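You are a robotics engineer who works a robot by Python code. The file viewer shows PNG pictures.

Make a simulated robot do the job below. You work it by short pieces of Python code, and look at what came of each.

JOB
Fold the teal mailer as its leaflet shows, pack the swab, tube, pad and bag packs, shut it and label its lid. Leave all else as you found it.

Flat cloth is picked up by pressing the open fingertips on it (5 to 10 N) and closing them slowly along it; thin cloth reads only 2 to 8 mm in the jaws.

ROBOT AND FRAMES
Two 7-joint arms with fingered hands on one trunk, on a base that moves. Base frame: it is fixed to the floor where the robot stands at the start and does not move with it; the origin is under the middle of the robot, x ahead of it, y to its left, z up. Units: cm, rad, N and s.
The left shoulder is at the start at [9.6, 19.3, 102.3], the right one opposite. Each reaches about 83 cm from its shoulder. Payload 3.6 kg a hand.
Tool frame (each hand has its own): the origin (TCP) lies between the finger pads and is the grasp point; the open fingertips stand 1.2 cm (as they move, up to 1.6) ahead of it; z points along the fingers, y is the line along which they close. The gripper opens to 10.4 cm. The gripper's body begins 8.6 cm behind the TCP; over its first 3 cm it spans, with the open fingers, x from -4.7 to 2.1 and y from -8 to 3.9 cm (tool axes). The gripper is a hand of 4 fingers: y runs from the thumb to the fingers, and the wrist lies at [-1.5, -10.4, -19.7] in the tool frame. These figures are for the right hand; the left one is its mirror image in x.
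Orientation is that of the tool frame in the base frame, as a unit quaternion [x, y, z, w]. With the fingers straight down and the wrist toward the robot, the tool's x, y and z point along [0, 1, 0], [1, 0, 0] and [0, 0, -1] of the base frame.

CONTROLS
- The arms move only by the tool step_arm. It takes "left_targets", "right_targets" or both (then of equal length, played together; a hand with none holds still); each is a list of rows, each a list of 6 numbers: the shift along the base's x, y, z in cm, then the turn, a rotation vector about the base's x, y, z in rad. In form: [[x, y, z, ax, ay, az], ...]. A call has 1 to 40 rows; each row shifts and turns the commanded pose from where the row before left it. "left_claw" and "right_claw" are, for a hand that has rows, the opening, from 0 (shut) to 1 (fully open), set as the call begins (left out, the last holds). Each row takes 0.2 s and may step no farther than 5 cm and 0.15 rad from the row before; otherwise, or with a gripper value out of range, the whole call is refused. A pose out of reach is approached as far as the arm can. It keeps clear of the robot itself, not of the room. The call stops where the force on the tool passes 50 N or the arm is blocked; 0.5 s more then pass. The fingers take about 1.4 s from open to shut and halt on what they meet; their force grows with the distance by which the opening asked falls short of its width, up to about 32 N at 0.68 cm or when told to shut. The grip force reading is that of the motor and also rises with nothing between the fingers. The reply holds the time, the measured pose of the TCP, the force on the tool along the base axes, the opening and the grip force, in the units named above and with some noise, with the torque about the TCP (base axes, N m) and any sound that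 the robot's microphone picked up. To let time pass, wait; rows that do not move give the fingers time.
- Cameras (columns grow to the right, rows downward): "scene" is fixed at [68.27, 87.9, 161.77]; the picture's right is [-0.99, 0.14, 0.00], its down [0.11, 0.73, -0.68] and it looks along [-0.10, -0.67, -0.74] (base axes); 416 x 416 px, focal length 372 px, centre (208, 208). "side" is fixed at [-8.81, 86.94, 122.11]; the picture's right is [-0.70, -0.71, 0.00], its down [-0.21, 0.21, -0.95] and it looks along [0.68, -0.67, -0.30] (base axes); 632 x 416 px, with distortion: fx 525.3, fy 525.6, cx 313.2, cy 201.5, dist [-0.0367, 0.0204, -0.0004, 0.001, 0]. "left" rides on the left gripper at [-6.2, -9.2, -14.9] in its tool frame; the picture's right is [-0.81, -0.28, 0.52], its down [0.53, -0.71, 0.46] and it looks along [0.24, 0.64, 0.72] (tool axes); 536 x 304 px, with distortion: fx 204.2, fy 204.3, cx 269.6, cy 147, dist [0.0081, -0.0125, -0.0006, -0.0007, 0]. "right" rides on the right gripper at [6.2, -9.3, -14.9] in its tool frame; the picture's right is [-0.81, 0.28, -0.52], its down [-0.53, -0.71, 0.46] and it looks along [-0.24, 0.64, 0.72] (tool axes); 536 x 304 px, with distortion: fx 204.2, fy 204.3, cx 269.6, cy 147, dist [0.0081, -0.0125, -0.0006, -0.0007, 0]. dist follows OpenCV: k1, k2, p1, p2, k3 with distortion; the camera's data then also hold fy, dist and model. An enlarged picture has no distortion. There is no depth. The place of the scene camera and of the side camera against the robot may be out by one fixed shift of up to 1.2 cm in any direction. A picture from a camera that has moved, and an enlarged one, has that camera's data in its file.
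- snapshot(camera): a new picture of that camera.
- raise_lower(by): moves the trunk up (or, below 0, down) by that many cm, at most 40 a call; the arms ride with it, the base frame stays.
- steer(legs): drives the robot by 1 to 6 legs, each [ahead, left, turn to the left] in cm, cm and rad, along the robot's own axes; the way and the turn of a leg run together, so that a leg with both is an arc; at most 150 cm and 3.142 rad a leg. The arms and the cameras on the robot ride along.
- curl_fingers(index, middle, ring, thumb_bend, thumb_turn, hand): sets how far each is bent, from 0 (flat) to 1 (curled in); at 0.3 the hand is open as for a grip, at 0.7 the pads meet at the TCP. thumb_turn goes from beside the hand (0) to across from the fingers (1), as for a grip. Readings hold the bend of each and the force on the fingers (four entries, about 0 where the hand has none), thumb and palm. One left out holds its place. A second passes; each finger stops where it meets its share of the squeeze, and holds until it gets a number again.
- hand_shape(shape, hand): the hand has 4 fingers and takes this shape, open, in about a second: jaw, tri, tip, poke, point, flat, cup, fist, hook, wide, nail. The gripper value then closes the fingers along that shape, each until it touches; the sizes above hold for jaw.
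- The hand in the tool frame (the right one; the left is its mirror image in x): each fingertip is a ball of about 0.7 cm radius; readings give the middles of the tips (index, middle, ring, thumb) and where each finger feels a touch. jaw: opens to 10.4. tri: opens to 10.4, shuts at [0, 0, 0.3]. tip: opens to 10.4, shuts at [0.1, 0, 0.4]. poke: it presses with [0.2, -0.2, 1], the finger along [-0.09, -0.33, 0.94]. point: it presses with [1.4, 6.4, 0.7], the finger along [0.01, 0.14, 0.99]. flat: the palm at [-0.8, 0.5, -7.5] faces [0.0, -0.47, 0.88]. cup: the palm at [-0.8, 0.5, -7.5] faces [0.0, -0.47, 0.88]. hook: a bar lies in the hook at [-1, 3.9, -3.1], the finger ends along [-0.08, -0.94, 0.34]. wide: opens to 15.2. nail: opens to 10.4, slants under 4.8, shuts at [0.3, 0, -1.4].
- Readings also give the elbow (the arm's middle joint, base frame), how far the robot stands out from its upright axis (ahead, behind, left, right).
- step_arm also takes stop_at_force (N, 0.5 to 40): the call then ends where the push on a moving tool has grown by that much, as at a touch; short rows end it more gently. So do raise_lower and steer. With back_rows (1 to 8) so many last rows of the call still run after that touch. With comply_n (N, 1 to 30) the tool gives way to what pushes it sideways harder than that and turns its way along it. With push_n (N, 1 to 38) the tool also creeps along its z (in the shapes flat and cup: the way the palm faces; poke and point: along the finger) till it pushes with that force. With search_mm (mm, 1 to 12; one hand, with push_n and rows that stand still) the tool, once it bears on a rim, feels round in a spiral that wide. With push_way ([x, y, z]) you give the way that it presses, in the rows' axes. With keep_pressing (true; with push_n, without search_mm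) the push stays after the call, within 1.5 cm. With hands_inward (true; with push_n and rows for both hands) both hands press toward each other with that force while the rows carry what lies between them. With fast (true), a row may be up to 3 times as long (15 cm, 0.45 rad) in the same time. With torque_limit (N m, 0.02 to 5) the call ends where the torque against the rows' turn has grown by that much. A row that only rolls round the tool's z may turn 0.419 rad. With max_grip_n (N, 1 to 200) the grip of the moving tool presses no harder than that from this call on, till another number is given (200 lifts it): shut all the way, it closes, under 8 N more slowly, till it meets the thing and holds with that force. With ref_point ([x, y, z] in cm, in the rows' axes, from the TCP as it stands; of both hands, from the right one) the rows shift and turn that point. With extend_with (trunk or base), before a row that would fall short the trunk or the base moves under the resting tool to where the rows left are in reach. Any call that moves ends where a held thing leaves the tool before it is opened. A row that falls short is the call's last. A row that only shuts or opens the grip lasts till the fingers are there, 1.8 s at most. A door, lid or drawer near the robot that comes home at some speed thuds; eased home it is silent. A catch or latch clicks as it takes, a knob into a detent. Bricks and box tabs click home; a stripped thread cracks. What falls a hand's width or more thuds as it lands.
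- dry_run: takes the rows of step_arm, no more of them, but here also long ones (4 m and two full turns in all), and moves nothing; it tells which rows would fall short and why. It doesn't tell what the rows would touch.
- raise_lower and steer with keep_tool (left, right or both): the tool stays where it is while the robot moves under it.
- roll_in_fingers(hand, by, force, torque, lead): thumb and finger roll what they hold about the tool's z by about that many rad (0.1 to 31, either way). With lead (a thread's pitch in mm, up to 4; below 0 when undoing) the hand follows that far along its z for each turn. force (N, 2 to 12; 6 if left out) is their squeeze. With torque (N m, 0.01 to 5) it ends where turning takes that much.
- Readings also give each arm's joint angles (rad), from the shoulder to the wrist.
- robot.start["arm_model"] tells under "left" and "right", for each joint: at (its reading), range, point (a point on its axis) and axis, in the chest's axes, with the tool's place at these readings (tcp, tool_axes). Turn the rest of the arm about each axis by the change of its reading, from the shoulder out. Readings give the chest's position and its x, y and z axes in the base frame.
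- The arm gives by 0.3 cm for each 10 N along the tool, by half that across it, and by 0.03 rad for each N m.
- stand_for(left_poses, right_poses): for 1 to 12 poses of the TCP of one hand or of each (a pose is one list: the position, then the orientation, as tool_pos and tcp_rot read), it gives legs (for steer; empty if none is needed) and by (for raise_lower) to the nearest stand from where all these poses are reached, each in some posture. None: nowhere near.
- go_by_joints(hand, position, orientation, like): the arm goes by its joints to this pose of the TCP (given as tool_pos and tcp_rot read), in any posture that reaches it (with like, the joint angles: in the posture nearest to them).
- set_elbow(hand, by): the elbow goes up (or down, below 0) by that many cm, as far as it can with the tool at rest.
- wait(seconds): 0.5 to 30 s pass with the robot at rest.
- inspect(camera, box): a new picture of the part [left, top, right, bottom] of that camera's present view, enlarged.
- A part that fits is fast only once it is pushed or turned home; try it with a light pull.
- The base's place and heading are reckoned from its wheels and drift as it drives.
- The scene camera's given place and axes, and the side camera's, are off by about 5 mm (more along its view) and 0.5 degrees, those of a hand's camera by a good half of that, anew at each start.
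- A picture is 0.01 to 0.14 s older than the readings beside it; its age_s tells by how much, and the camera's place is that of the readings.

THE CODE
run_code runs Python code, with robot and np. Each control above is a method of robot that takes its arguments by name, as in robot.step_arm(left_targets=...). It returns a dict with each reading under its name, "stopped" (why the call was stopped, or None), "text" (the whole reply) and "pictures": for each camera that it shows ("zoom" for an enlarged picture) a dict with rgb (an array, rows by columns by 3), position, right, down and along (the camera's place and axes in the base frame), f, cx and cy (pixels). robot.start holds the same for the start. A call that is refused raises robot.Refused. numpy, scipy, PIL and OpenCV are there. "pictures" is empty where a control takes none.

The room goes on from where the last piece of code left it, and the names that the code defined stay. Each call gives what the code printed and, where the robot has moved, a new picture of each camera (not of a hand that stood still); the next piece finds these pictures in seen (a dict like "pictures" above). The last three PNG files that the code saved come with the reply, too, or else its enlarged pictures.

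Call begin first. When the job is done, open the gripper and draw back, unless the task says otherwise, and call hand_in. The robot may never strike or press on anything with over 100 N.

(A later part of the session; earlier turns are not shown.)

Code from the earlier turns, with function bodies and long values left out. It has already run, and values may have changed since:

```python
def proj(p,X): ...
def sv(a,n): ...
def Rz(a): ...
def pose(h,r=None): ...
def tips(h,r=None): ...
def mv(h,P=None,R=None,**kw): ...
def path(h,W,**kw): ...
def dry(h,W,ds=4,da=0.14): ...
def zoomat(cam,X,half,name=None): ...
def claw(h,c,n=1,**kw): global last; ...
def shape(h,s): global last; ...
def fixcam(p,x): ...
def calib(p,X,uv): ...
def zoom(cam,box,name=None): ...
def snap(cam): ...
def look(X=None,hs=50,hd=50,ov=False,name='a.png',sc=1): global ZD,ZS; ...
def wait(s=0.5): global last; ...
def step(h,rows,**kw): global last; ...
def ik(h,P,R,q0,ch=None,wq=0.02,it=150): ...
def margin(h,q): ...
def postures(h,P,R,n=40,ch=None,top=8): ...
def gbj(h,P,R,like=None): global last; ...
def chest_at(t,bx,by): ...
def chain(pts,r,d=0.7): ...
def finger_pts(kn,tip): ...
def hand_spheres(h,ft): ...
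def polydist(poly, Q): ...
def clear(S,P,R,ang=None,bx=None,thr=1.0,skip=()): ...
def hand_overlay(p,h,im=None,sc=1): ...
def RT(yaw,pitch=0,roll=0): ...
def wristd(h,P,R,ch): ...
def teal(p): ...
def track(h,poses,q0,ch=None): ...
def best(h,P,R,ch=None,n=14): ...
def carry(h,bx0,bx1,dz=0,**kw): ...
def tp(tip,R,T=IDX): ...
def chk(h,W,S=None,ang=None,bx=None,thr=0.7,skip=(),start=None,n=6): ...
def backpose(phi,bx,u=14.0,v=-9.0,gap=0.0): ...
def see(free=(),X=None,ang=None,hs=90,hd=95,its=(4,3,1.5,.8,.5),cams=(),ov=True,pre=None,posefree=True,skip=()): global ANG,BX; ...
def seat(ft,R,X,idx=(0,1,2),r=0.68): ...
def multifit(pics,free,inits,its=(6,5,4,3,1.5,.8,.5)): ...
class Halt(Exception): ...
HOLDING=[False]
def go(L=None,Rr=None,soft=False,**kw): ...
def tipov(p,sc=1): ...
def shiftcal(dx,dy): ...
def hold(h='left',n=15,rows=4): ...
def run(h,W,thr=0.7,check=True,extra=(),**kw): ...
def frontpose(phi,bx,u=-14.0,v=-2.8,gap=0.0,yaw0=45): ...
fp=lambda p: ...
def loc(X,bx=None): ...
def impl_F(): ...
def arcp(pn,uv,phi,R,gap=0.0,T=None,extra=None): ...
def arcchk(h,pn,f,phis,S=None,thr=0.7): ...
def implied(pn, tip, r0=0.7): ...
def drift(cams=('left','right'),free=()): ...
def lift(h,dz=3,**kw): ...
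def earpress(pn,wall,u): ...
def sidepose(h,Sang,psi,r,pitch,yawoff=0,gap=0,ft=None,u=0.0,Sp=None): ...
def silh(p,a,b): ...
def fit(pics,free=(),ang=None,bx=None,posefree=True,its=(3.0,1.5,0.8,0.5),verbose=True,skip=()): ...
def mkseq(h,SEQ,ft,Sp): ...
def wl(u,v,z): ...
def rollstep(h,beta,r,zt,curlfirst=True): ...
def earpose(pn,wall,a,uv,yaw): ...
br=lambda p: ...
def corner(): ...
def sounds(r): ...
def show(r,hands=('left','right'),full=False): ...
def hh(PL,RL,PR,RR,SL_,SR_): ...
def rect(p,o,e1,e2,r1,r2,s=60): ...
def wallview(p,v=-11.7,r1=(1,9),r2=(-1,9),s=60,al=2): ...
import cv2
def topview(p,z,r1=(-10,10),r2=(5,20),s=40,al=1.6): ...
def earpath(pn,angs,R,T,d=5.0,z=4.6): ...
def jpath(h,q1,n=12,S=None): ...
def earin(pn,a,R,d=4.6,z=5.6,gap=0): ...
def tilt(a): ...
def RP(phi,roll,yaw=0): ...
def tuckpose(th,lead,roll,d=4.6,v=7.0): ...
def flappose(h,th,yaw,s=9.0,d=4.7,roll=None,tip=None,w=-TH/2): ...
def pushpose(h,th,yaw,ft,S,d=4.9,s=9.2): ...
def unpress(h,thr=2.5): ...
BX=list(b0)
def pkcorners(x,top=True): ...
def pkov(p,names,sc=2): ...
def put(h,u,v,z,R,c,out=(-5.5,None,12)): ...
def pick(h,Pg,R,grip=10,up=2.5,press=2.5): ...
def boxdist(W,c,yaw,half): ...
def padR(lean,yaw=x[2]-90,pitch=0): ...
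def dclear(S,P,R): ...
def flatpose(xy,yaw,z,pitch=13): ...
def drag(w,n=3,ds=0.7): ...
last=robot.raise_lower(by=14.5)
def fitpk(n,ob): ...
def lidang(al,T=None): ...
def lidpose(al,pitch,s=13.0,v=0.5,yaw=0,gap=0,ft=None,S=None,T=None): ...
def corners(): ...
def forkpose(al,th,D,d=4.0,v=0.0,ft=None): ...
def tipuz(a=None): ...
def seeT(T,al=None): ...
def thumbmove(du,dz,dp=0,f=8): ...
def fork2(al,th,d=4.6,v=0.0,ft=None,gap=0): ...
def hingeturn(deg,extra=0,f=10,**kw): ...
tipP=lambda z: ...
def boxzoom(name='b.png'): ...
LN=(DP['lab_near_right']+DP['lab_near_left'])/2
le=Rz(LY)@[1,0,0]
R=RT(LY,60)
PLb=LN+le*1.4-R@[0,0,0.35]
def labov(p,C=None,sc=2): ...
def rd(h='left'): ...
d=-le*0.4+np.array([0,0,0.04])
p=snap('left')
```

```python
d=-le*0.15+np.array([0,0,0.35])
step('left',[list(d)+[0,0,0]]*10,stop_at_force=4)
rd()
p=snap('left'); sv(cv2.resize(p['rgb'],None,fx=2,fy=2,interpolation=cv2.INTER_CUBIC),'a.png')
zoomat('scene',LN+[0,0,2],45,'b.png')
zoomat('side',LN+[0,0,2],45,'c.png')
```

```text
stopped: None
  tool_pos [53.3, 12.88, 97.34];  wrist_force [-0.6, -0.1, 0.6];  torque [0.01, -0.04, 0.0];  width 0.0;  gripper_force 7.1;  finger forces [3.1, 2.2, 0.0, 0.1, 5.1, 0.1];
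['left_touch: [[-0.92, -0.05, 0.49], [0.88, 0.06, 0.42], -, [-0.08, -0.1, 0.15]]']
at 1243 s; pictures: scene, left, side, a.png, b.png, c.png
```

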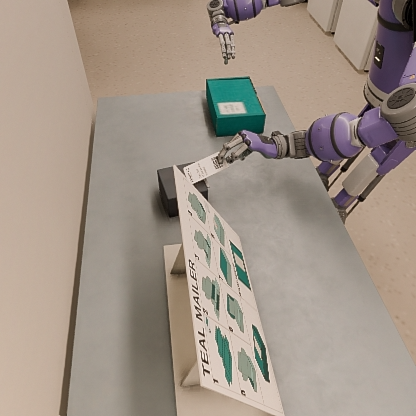

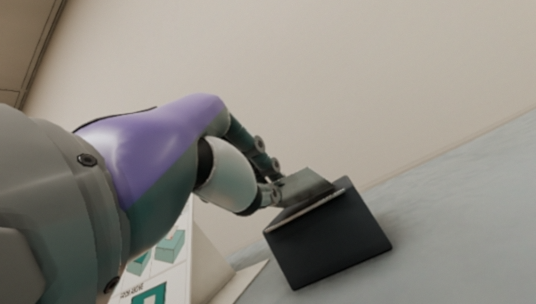

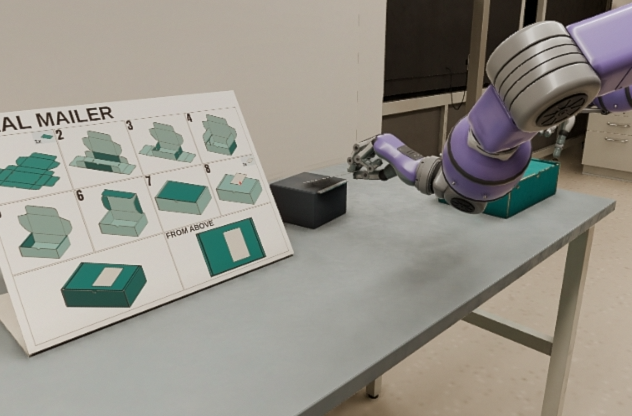

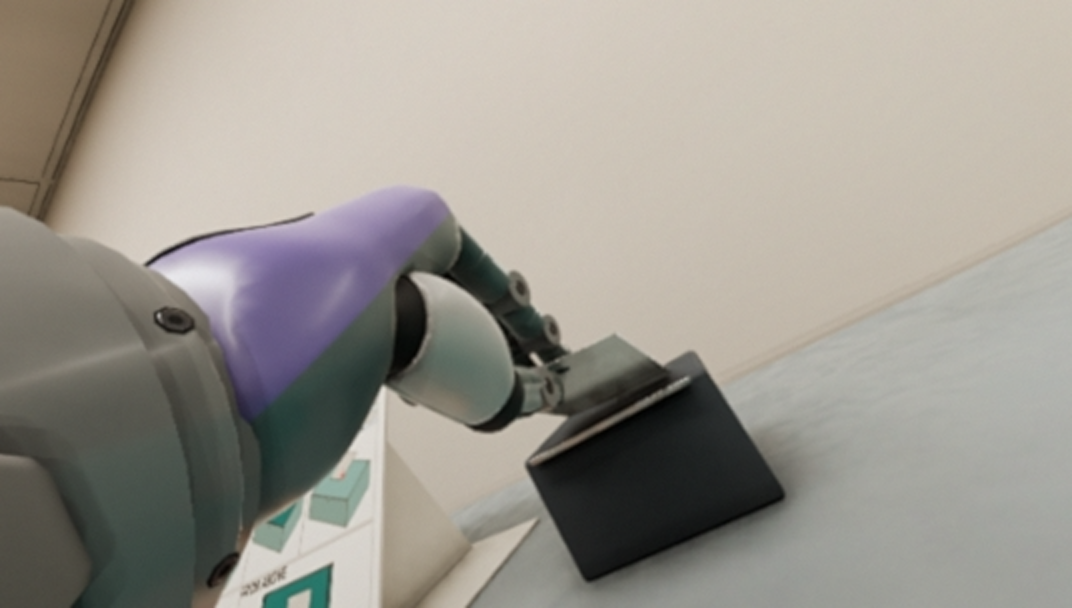

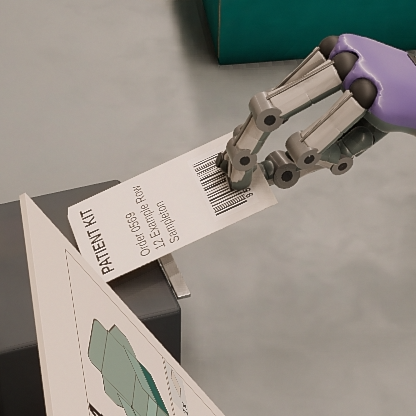

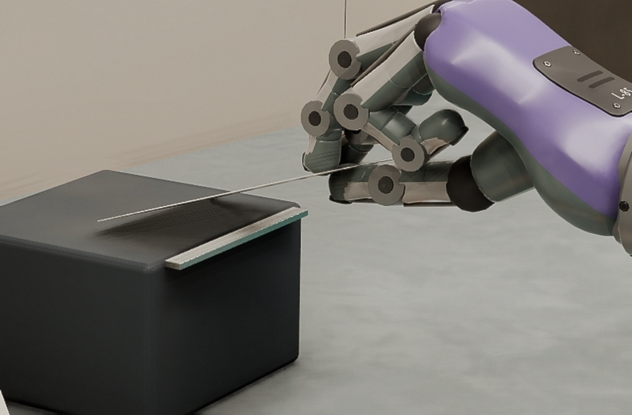

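```python
d=-le*0.3+np.array([0,0,0.5])
step('left',[list(d)+[0,0,0]]*10,stop_at_force=4)
rd(); print(last['left_joint angles'], last['left_fingertips'])
Pn,Rn=pose('left')
p=snap('left'); sv(cv2.resize(p['rgb'],None,fx=2,fy=2,interpolation=cv2.INTER_CUBIC),'a.png')
Z1=zoomat('scene',Pn+le*4-[0,0,2],40,'b.png')
Z2=zoomat('side',Pn+le*4-[0,0,2],40,'c.png')
```

```text
stopped: None
  tool_pos [50.29, 12.53, 102.35];  wrist_force [-0.4, 0.2, 0.1];  torque [-0.02, -0.01, 0.0];  width 0.0;  gripper_force 7.1;  finger forces [3.1, 2.6, 0.0, 0.0, 5.7, 0.0];
['left_touch: [[-0.99, -0.11, 0.33], [0.9, 0.14, 0.29], -, [0.03, -0.05, 0.31]]']
[1.506, 1.105, -1.941, 1.934, -0.787, -1.304, 2.203] [[-0.94, 0.41, 0.43], [0.91, 0.61, 0.42], [2.5, -0.51, -6.52], [-0.02, -0.62, 0.22]]
at 1246 s; pictures: scene, left, side, a.png, b.png, c.png
```

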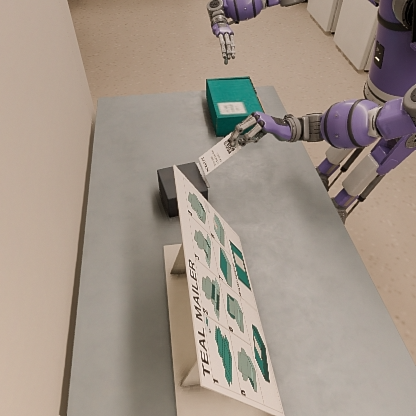

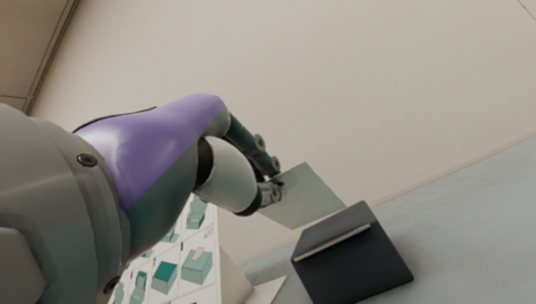

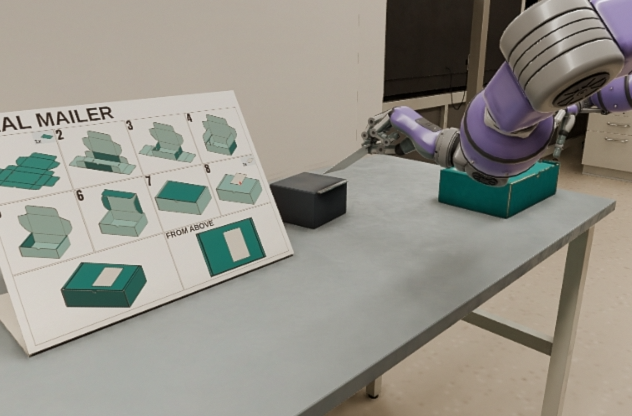

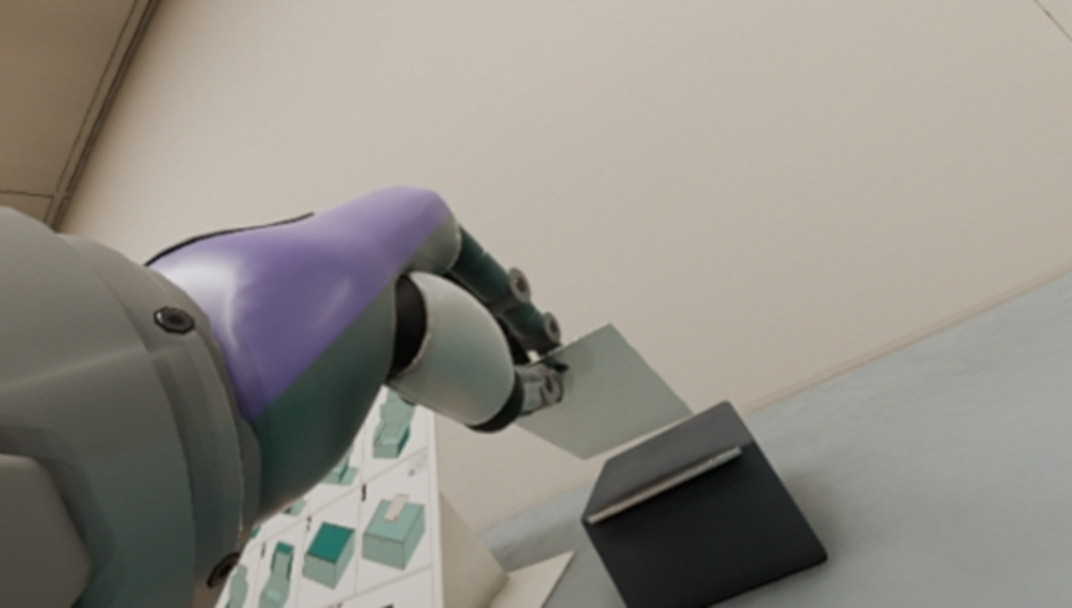

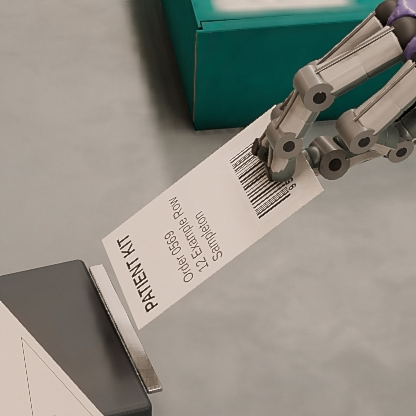

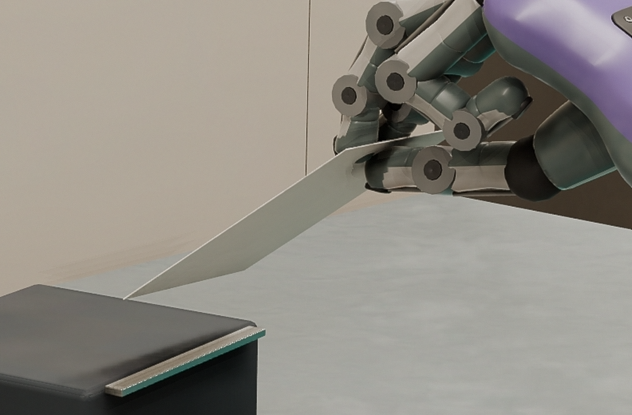

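```python
from scipy.optimize import least_squares
from scipy.spatial.transform import Rotation as Rot
LW,LL=7.56,11.46
# label frame: x along length (to far end), y to left, origin near-edge centre
LC={'fl':[LL,LW/2,0],'fr':[LL,-LW/2,0],'nl':[0,LW/2,0],'nr':[0,-LW/2,0]}
def labfit(obs,x0):
    def res(x):
        Rl=Rot.from_euler('ZYX',x[3:],degrees=True).as_matrix()
        o=[]
        for p,k,uv,w in obs:
            o+=list((proj(p,x[:3]+Rl@np.array(LC[k]))[0]-np.array(uv))*w)
        return np.array(o)
    s=least_squares(res,x0); return s.x,s.fun
obs=[(Z1,'fl',(140,329),.5),(Z1,'fr',(103,239),.5),(Z1,'nl',(324,190),.5),(Z1,'nr',(278,103),.3),
     (Z2,'fl',(124,299),.3),(Z2,'fr',(245,270),.3),(Z2,'nl',(347,149),.3),
     (p,'fl',(585/2-.25,459/2-.25),1),(p,'fr',(692/2-.25,414/2-.25),1),(p,'nr',(611/2-.25,323/2-.25),1)]
x,f=labfit(obs,np.r_[Pn,10,35,0]); print(x,f.round(1))
x2,f2=labfit(obs[:7],np.r_[Pn,10,35,0]); print(x2,f2.round(1))
x3,f3=labfit(obs[7:],x); print(x3,f3.round(1))
for xx in (x,x2,x3):
    Rl=Rot.from_euler('ZYX',xx[3:],degrees=True).as_matrix()
    print('in tool',Rn.T@(xx[:3]-Pn)); print(Rn.T@Rl)
print(Pn,Rn)
```

```text
[ 49.53  12.35 102.81   9.12  35.18   4.51] [-1.1 -0.8 -0.9  0.5 -0.5 -1.  -0.8  0.7  0.6  0.3  0.2  0.8  1.5  1.  -1.   0.3  0.5 -0.1 -1.7  0. ]
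[ 49.52  12.65 103.04   8.25  35.91   3.3 ] [-0.2 -0.1  0.1  0.1  0.3 -0.3 -0.2  0.4  0.1  0.3 -0.  -0.2 -0.2  0. ]
[ 50.41  12.51 102.79   9.85  36.05   4.52] [ 0.  0.  0.  0. -0. -0.]
in tool [-0.05  0.01 -0.91]
[[-0.01  1.   -0.08]
 [-0.09  0.08  0.99]
 [ 1.    0.02  0.09]]
in tool [ 0.25  0.22 -0.99]
[[-0.02  1.   -0.07]
 [-0.1   0.07  0.99]
 [ 0.99  0.03  0.1 ]]
in tool [-0.04  0.44 -0.12]
[[ 0.    1.   -0.08]
 [-0.1   0.08  0.99]
 [ 0.99  0.01  0.1 ]]
[ 50.29  12.53 102.35] [[-0.17  0.5   0.85]
 [ 0.99  0.08  0.15]
 [ 0.    0.86 -0.5 ]]
at 1246 s; pictures: none, as the robot has not moved
```

```python
LT_o=np.array([0.1,0.1,-0.95]); LT_R=Rn.T@Rot.from_euler('ZYX',(x[3:]+x2[3:])/2,degrees=True).as_matrix()
z=zoom('side',[160,205,300,297],'a.png')
z=zoom('side',[45,245,165,324],'b.png')
z=zoomat('scene',wl(0,0,7),40,'c.png')
```

```text
at 1246 s; pictures: a.png, b.png, c.png
```

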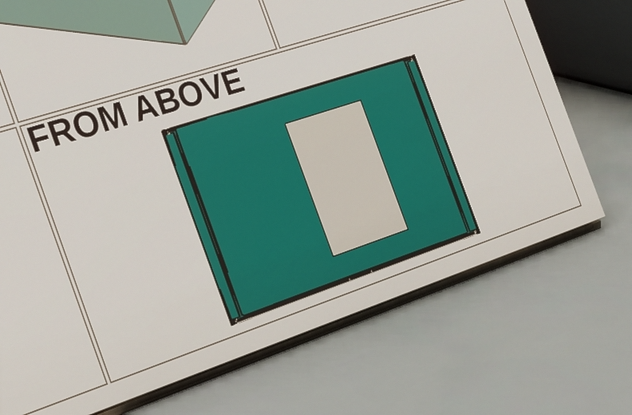

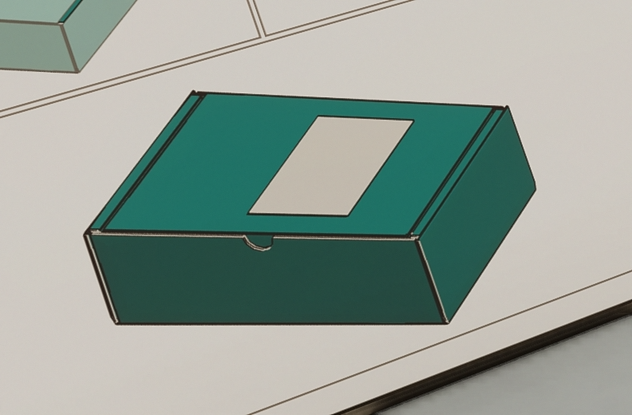

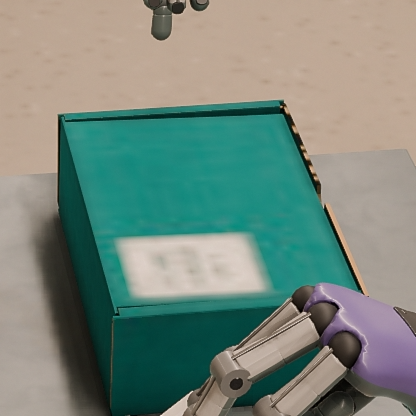

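```python
def lidz(u): return 7.1+u*0.0375
def labcorners(P,R):
    o=P+R@LT_o; Rl=R@LT_R
    return np.array([o+Rl@np.array(LC[k]) for k in ('nl','fl','fr','nr')])
for roll in (-4,0,4):
  for yaw in (-3,0,3):
    Rr_=RT(yaw,60,roll); C=labcorners(np.zeros(3),Rr_)
    print(roll,yaw,Rot.from_matrix(Rr_@LT_R).as_euler('ZYX',degrees=True).round(1),C[1].round(2),C[2].round(2))
Rp=RT(BX[2],60)
W=[(np.array([46,4,104.]),RT(3,60)),(np.array([42,-10,104.]),Rp),(wl(-2.5,-2,17),Rp),(wl(-2.5,-2,13),Rp),(wl(-4.6,-2,8.5),Rp),(wl(-9,-2,8.5),Rp)]
print(dry('left',W))
```

```text
-4 -3 [-7.  35.2 -1.1] [ 8.95  2.8  -6.11] [ 8.11 -4.71 -5.99]
-4 0 [-4.  35.2 -1.1] [ 8.79  3.26 -6.11] [ 8.35 -4.28 -5.99]
-4 3 [-1.  35.2 -1.1] [ 8.61  3.72 -6.11] [ 8.56 -3.84 -5.99]
0 -3 [-4.1 35.4  3.8] [ 8.97  3.22 -5.87] [ 8.14 -4.29 -6.28]
0 0 [-1.1 35.4  3.8] [ 8.79  3.68 -5.87] [ 8.35 -3.86 -6.28]
0 3 [ 1.9 35.4  3.8] [ 8.59  4.14 -5.87] [ 8.54 -3.41 -6.28]
4 -3 [-1.3 35.4  8.7] [ 8.99  3.62 -5.6 ] [ 8.16 -3.84 -6.53]
4 0 [ 1.7 35.4  8.7] [ 8.79  4.08 -5.6 ] [ 8.35 -3.41 -6.53]
4 3 [ 4.7 35.4  8.7] [ 8.57  4.54 -5.6 ] [ 8.52 -2.97 -6.53]
every row is in reach
left fingertips at the last pose, as now bent (base frame): [[34.0, -26.6, 95.1], [34.1, -24.8, 95.2], [27.6, -23.1, 97.7], [33.3, -25.7, 94.3]]
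at 1246 s; pictures: scene, side
```

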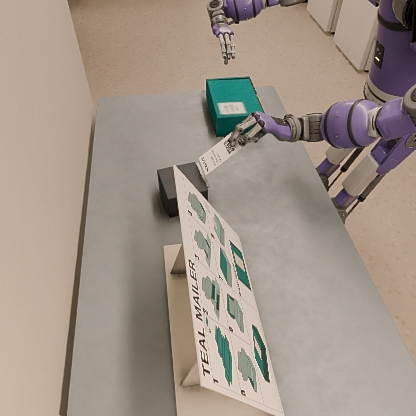

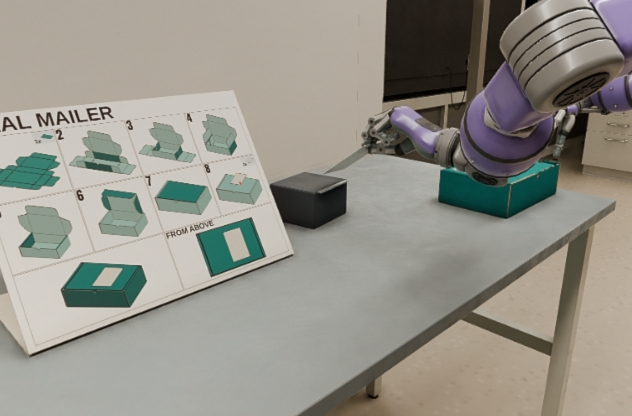

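```python
Rp=RT(BX[2]+3.2,60,-3)
def tcp_for_far(uv_z,Rr_):
    C=labcorners(np.zeros(3),Rr_); return wl(*uv_z)-(C[1]+C[2])/2
Ph=tcp_for_far((5.73,-2,lidz(5.73)+3),Rp); print(loc(Ph))
W=[(np.array([48,5,104.5]),RT(6,60,-1)),(np.array([43,-10,104.5]),Rp)]
print(dry('left',W+[(Ph+[0,0,1.5],Rp),(Ph,Rp)]))
path('left',W,ds=1.5,da=0.06)
rd(); print(last['left_joint angles'], last['left_elbow'])
```

```text
[-2.85 -2.07 16.37]
every row is in reach
left fingertips at the last pose, as now bent (base frame): [[40.2, -26.7, 103.0], [40.2, -24.9, 103.1], [33.6, -23.5, 105.4], [39.5, -25.9, 102.2]]
l pos [43.1, -9.94, 104.53] F [0.3, 0.5, 0.5] w 0.04 ff [2.9, 2.2, 0.0, 0.0, 5.2, 0.0]
  >> left_touch: [[-0.91, -0.03, 0.35], [0.93, 0.03, 0.27], -, [-0.11, -0.09, 0.15]]
stopped: None
  tool_pos [43.1, -9.94, 104.53];  wrist_force [0.3, 0.5, 0.5];  torque [-0.02, 0.01, 0.02];  width 0.04;  gripper_force 6.6;  finger forces [2.9, 2.2, 0.0, 0.0, 5.2, 0.0];
['left_touch: [[-0.91, -0.03, 0.35], [0.93, 0.03, 0.27], -, [-0.11, -0.09, 0.15]]']
[1.407, 0.635, -1.892, 2.175, -0.747, -1.759, 1.845] [21.62, 18.16, 113.78]
at 1250 s; pictures: scene, left, side
```

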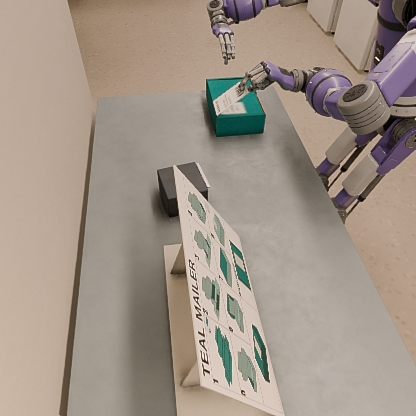

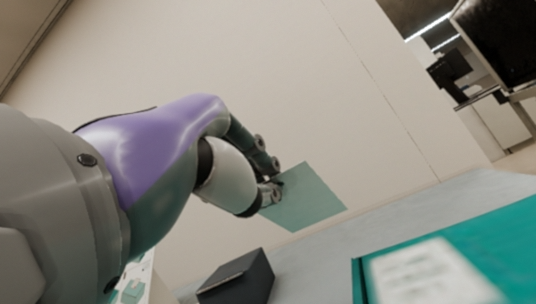

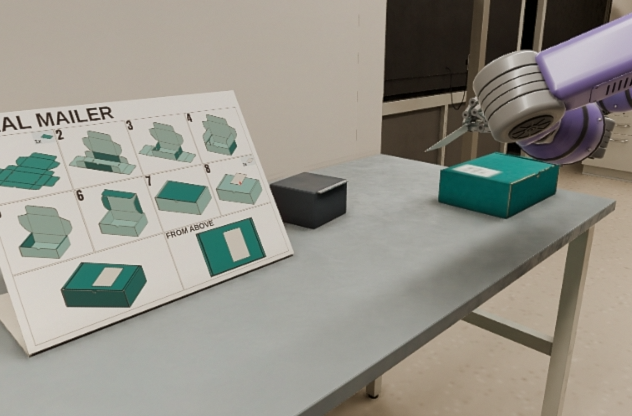

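```python
print([ (j['range']) for j in robot.start['arm_model']['left']['joints']] if 'joints' in robot.start['arm_model']['left'] else robot.start['arm_model']['left'].keys())
W=[(Ph+[0,0,1.5],Rp),(Ph,Rp)]
print(dry('left',W))
path('left',W,ds=1.2,da=0.06)
rd(); print(last['left_joint angles'], last['left_elbow'])
def labov2(p,C,sc=1,col=(255,0,0),im=None):
    if im is None: im=cv2.resize(p['rgb'],None,fx=sc,fy=sc,interpolation=cv2.INTER_CUBIC)
    pts=np.vstack([np.linspace(C[i],C[(i+1)%4],8) for i in range(4)])
    cv2.polylines(im,[((proj(p,pts)+0.5)*sc-0.5).round().astype(np.int32)],True,col,1); return im
TG=np.array([wl(u,v,lidz(u)+0.03) for u,v in ((-5.73,1.78),(5.73,1.78),(5.73,-5.78),(-5.73,-5.78))])
def labview(cur=True):
    global Z1,Z2,PL_,PR_
    C=labcorners(*pose('left'))
    Z1=zoomat('scene',wl(0,-2,9),32); Z2=zoomat('side',wl(0,-2,9),34)
    ims=[]
    for p,sc in ((Z1,1.5),(Z2,1.5)):
        im=labov2(p,TG,sc,(255,255,0))
        if cur: im=labov2(p,C,sc,(255,0,0),im)
        ims.append(im[:615])
    sv(np.hstack(ims),'a.png')
    for c,n in (('left','b.png'),('right','c.png')):
        p=snap(c); im=labov2(p,TG,2,(255,255,0))
        if cur: im=labov2(p,C,2,(255,0,0),im)
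        sv(im,n)
labview()
```

```text
dict_keys(['at', 'range', 'point', 'axis', 'slides', 'tcp', 'tool_axes'])
every row is in reach
left fingertips at the last pose, as now bent (base frame): [[40.2, -26.7, 103.0], [40.1, -24.9, 103.1], [33.6, -23.5, 105.4], [39.5, -25.9, 102.2]]
l pos [39.63, -25.75, 102.76] F [-0.9, -0.4, 0.3] w 0.0 ff [3.0, 2.8, 0.0, 0.0, 5.9, 0.0]
  >> left_touch: [[-0.85, -0.16, 0.4], [0.9, 0.0, 0.29], -, [-0.05, 0.01, 0.21]]
stopped: None
  tool_pos [39.63, -25.75, 102.76];  wrist_force [-0.9, -0.4, 0.3];  torque [-0.02, -0.02, -0.01];  width 0.0;  gripper_force 6.8;  finger forces [3.0, 2.8, 0.0, 0.0, 5.9, 0.0];
['left_touch: [[-0.85, -0.16, 0.4], [0.9, 0.0, 0.29], -, [-0.05, 0.01, 0.21]]']
[0.997, 0.147, -1.576, 1.861, -1.007, -1.703, 1.503] [18.21, 3.74, 102.86]
at 1253 s; pictures: scene, left, side, a.png, b.png, c.png
```

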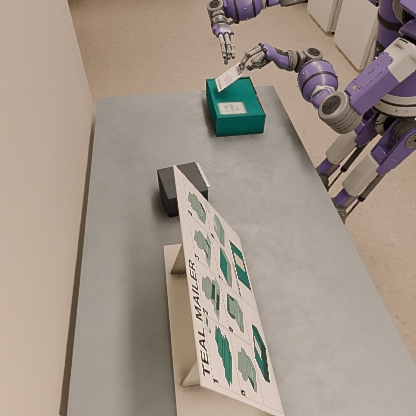

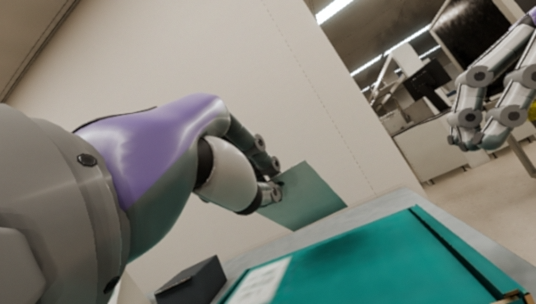

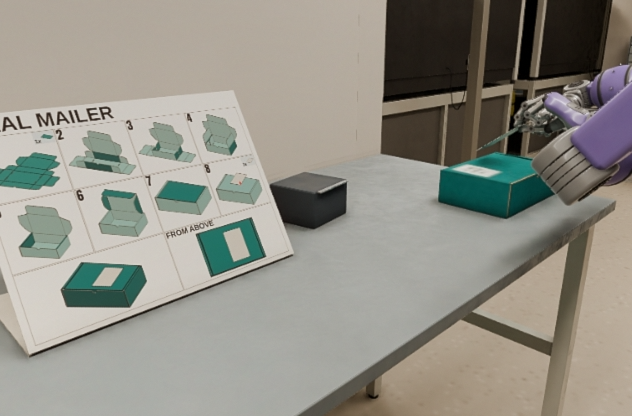

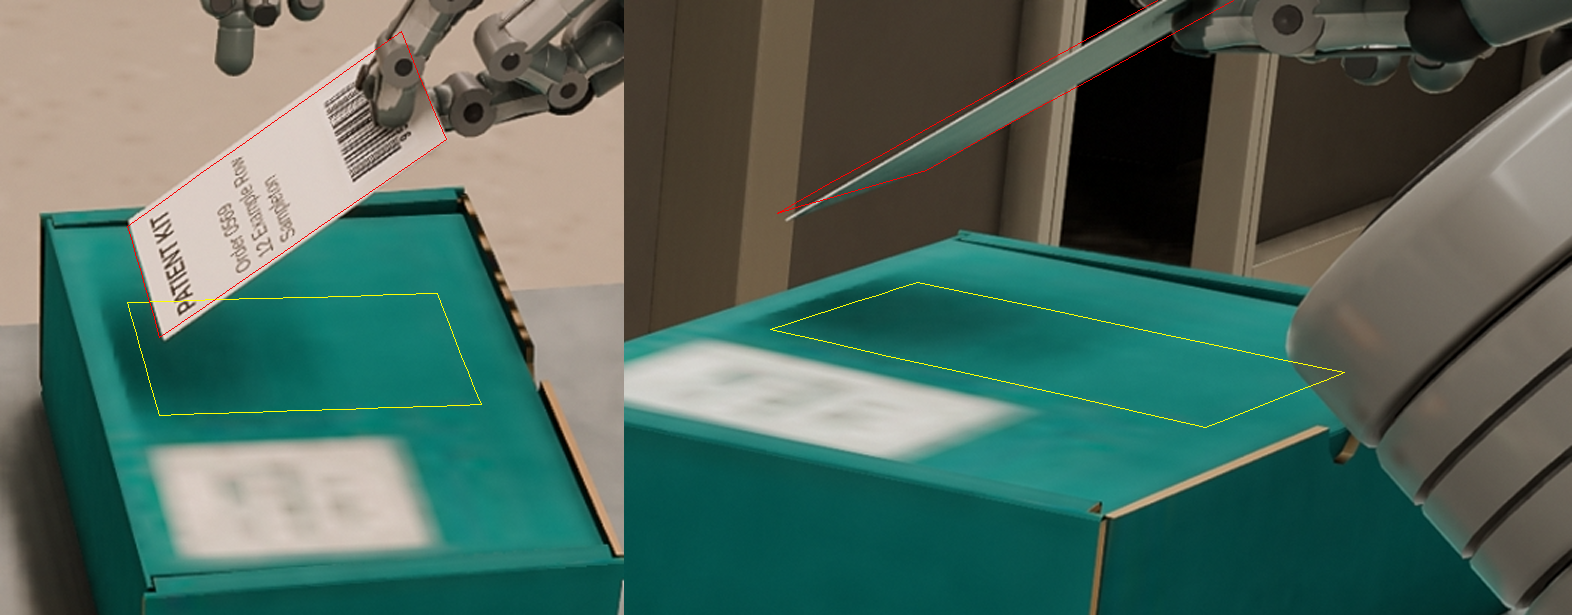

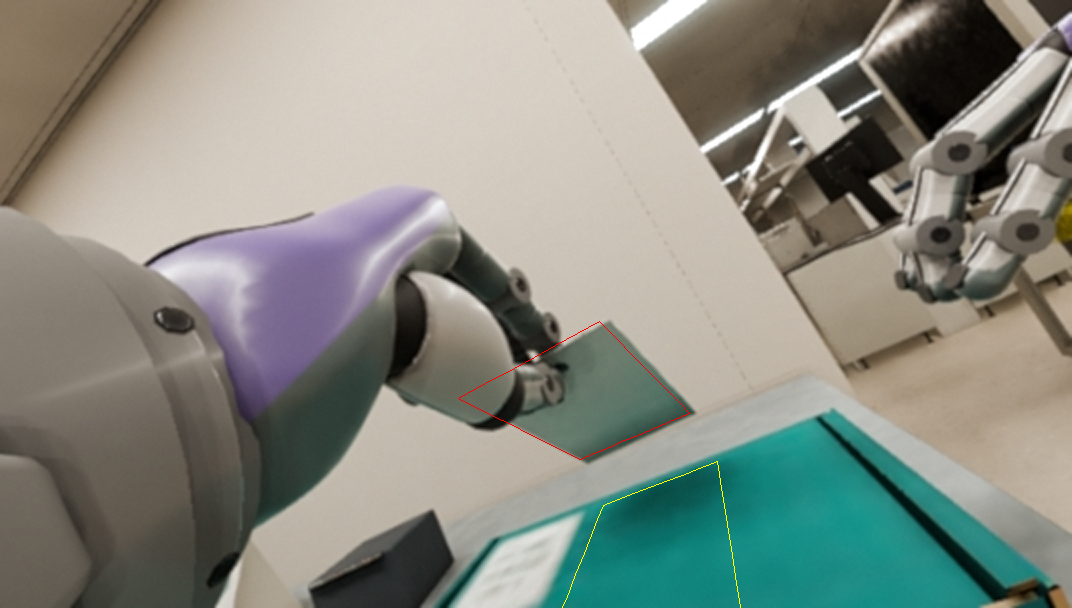

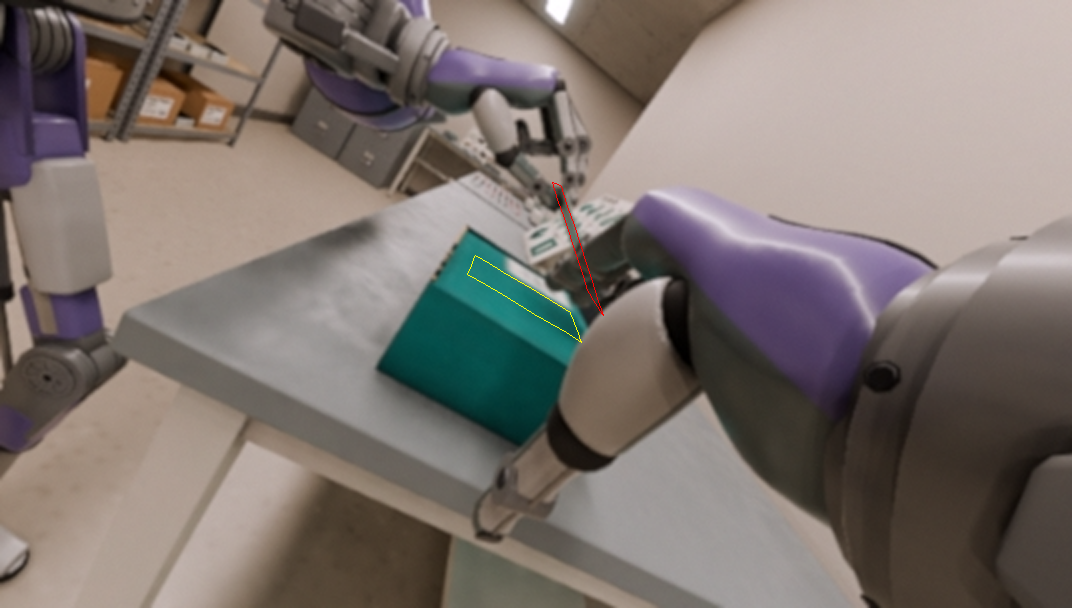

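```python
Pr,Rr0=pose('right')
mv('right',Pr+[2,-1,6],Rr0)
shape('right','poke')
print(last['right_fingertips'], last['right_bend'])
Rk=RT(80,18)
PK=np.array([0.2,-0.2,0.3])
def pk(u,v,z,Rk_=None):
    Rk_=Rk if Rk_ is None else Rk_
    return wl(u,v,z+0.7)-Rk_@PK
for t in np.array(last['right_fingertips']): print((Rk@(t-PK)).round(2))
W=[(pk(6,-12,13),Rk)]
print(dry('right',W+[(pk(4.6,-2,10),Rk),(pk(4.6,-2,7.3),Rk),(pk(-4.6,-2,7),Rk)]))
```

```text
r pos [42.25, -46.99, 101.82] F [-0.1, 0.6, 0.0] w 10.29 ff [0.0, 0.0, 0.0, 0.1, 0.1, 0.0]
[[0.25, 0.6, 0.55], [-0.9, -0.31, -4.5], [-2.53, -0.71, -4.95], [0.92, 0.1, -3.83]] [0.68, 0.92, 0.92, 1.0, 0.95]
[0.1  0.83 0.01]
[ 0.81 -1.75  4.53]
[ 2.32 -2.55  4.84]
[-0.88 -0.85  4.02]
every row is in reach
right fingertips at the last pose, as now bent (base frame): [[38.1, -24.8, 94.2], [38.8, -27.4, 98.6], [40.3, -28.2, 99.0], [37.0, -26.4, 98.1]]
at 1256 s; pictures: scene, right, side
```

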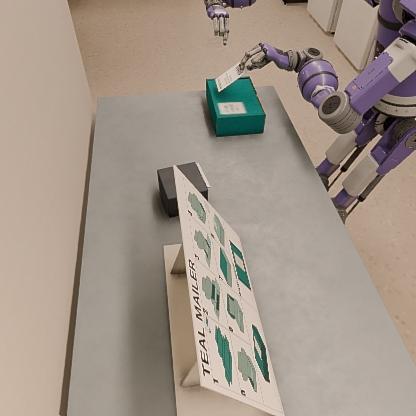

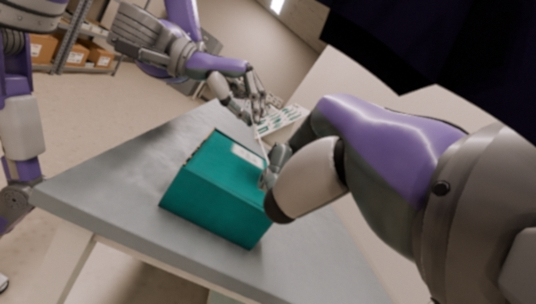

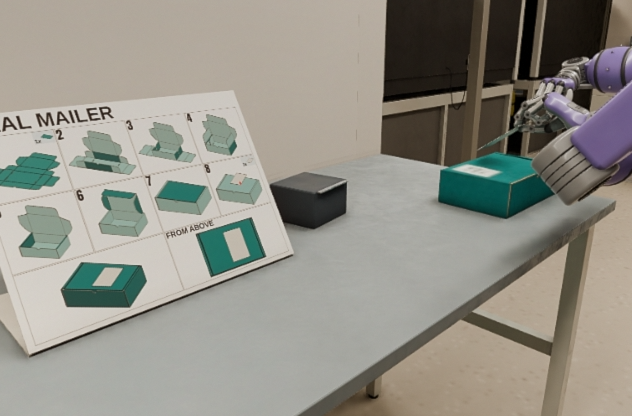

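```python
path('right',W,ds=2,da=0.1)
rd('right'); print(last['right_fingertips'], last['right_bend'], last['right_joint angles'], last['right_elbow'])
PK=np.array(last['right_fingertips'][0])
labview()
```

```text
r pos [48.61, -35.68, 100.35] F [0.3, 0.2, -0.8] w 0.0 ff [0.0, 0.0, 0.0, 0.0, 0.0, 0.0]
stopped: None
  tool_pos [48.61, -35.68, 100.35];  wrist_force [0.3, 0.2, -0.8];  torque [0.02, -0.01, 0.0];  width 0.0;  gripper_force 0.0;  finger forces [0.0, 0.0, 0.0, 0.0, 0.0, 0.0];
['left_touch: [[-0.83, -0.02, 0.42], [0.85, 0.0, 0.36], -, [-0.11, -0.11, 0.33]]']
[[0.22, 0.04, 0.25], [-0.9, -0.41, -4.75], [-2.5, -0.59, -5.5], [0.56, -0.32, -4.15]] [0.71, 0.93, 0.95, 1.0, 1.0] [1.388, 0.838, -1.091, 1.227, 2.14, -1.171, -1.286] [19.13, -58.01, 117.09]
at 1258 s; pictures: scene, right, side, a.png, b.png, c.png
```

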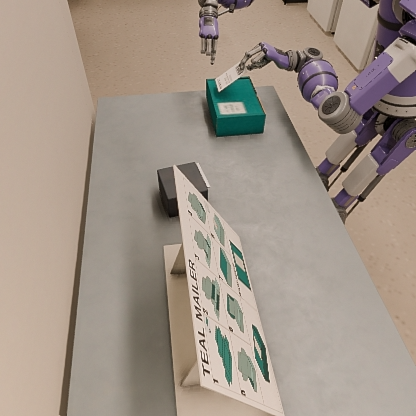

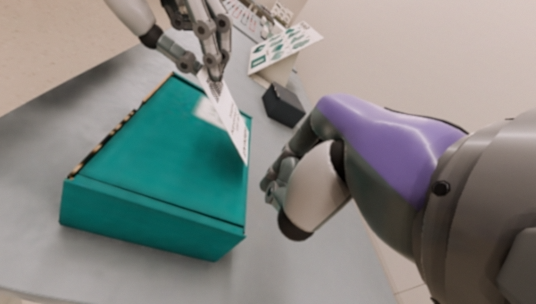

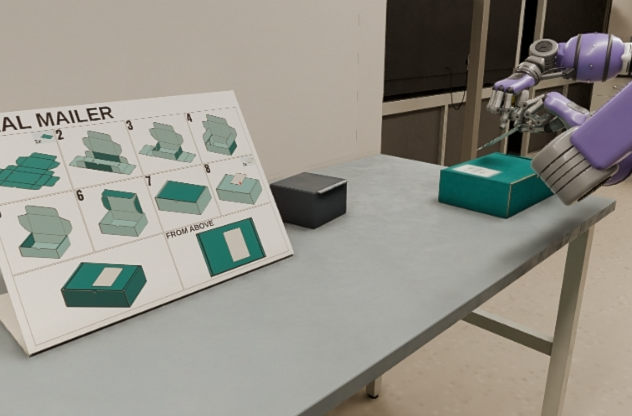

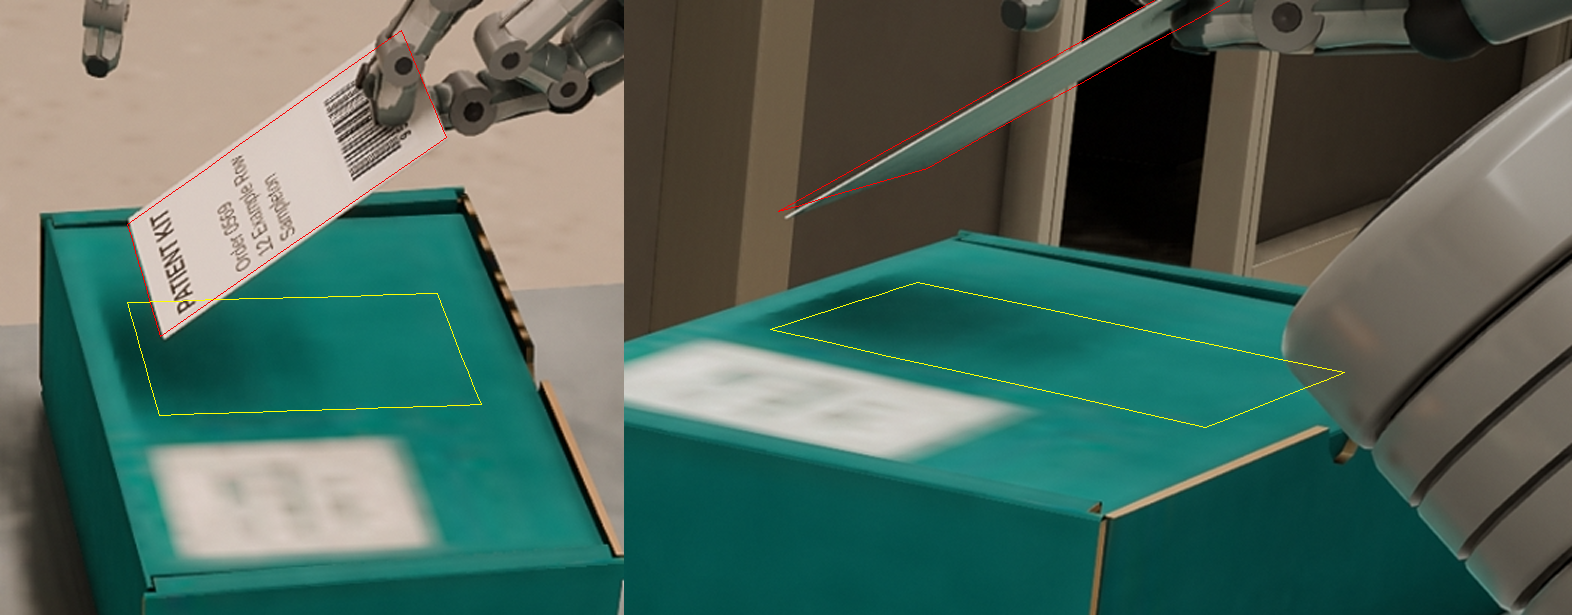

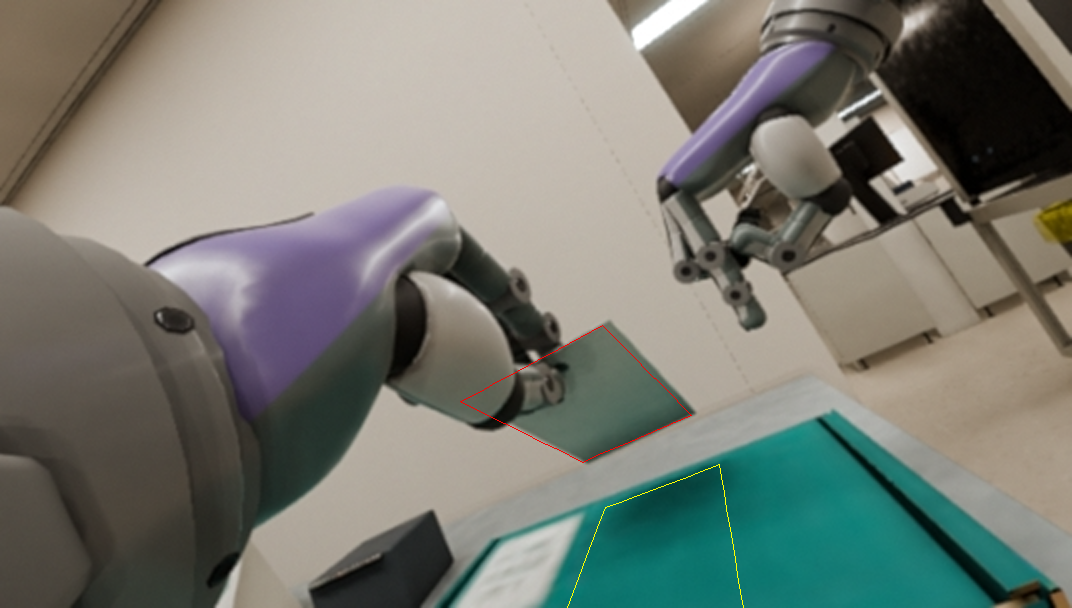

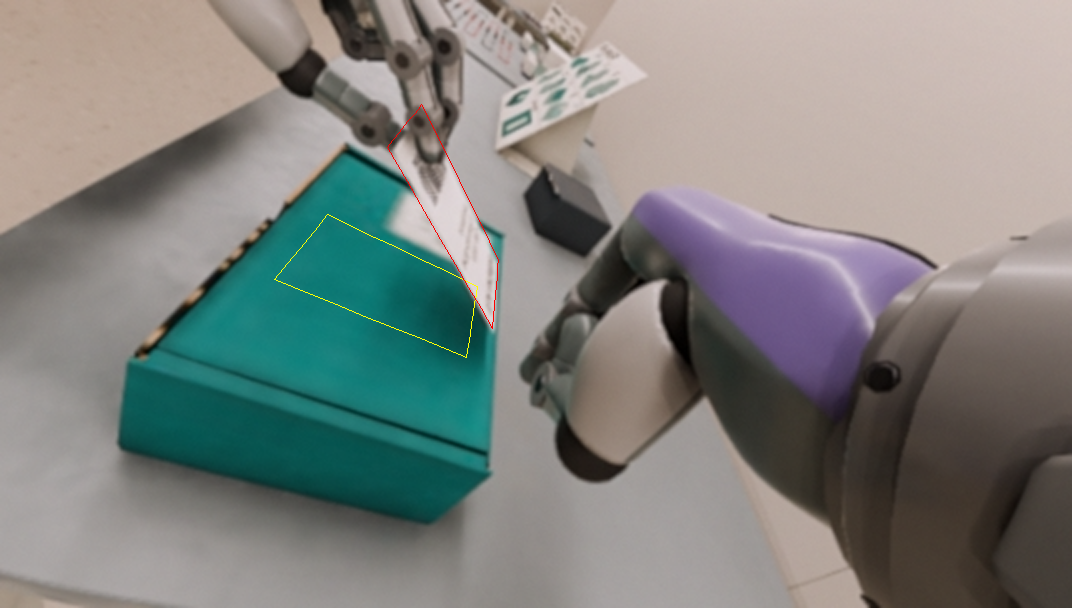

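```python
P0=tcp_for_far((5.73,-2,lidz(5.73)),Rp)
def arcP(th):
    th=np.radians(th); t0=np.radians(35.4)
    return P0+Rz(BX[2])@np.array([-10.2*(np.cos(th)-np.cos(t0)),0,10.2*(np.sin(th)-np.sin(t0))])
print([loc(arcP(t)).round(2) for t in (35.4,28,20,12,7)])
W=[(P0,Rp)]+[(arcP(t),Rp) for t in (31,27,23,19)]
print(dry('left',W+[(arcP(7),Rp)]))
path('left',W,ds=0.5,stop_at_force=3)
rd(); print(last['left_joint angles'], last['left_elbow'], last['left_fingertips'], loc(pose('left')[0]))
labview(False)
```

```text
[array([-2.85, -2.07, 13.37]), array([-3.54, -2.07, 12.25]), array([-4.12, -2.07, 10.95]), array([-4.51, -2.07,  9.59]), array([-4.66, -2.07,  8.71])]
every row is in reach
left fingertips at the last pose, as now bent (base frame): [[38.3, -26.7, 95.2], [38.3, -25.0, 95.2], [31.7, -23.4, 97.7], [37.7, -26.0, 94.4]]
l pos [38.17, -25.89, 97.08] F [0.1, 0.1, 0.9] w 0.0 ff [3.3, 2.9, 0.0, 0.0, 5.8, 0.0]
  >> left_touch: [[-0.79, -0.09, 0.47], [0.86, -0.08, 0.44], -, [0.03, -0.15, 0.25]]
stopped: None
  tool_pos [38.17, -25.89, 97.08];  wrist_force [0.1, 0.1, 0.9];  torque [-0.02, -0.05, -0.01];  width 0.0;  gripper_force 6.4;  finger forces [3.3, 2.9, 0.0, 0.0, 5.8, 0.0];
['left_touch: [[-0.79, -0.09, 0.47], [0.86, -0.08, 0.44], -, [0.03, -0.15, 0.25]]']
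[0.918, 0.14, -1.642, 1.728, -1.086, -1.689, 1.628] [15.98, 3.42, 100.99] [[-0.88, 0.4, 0.51], [0.92, 0.45, 0.28], [2.5, -0.51, -6.52], [-0.04, -0.77, 0.3]] [-4.24 -2.19 10.72]
at 1261 s; pictures: scene, left, side, a.png, b.png, c.png
```

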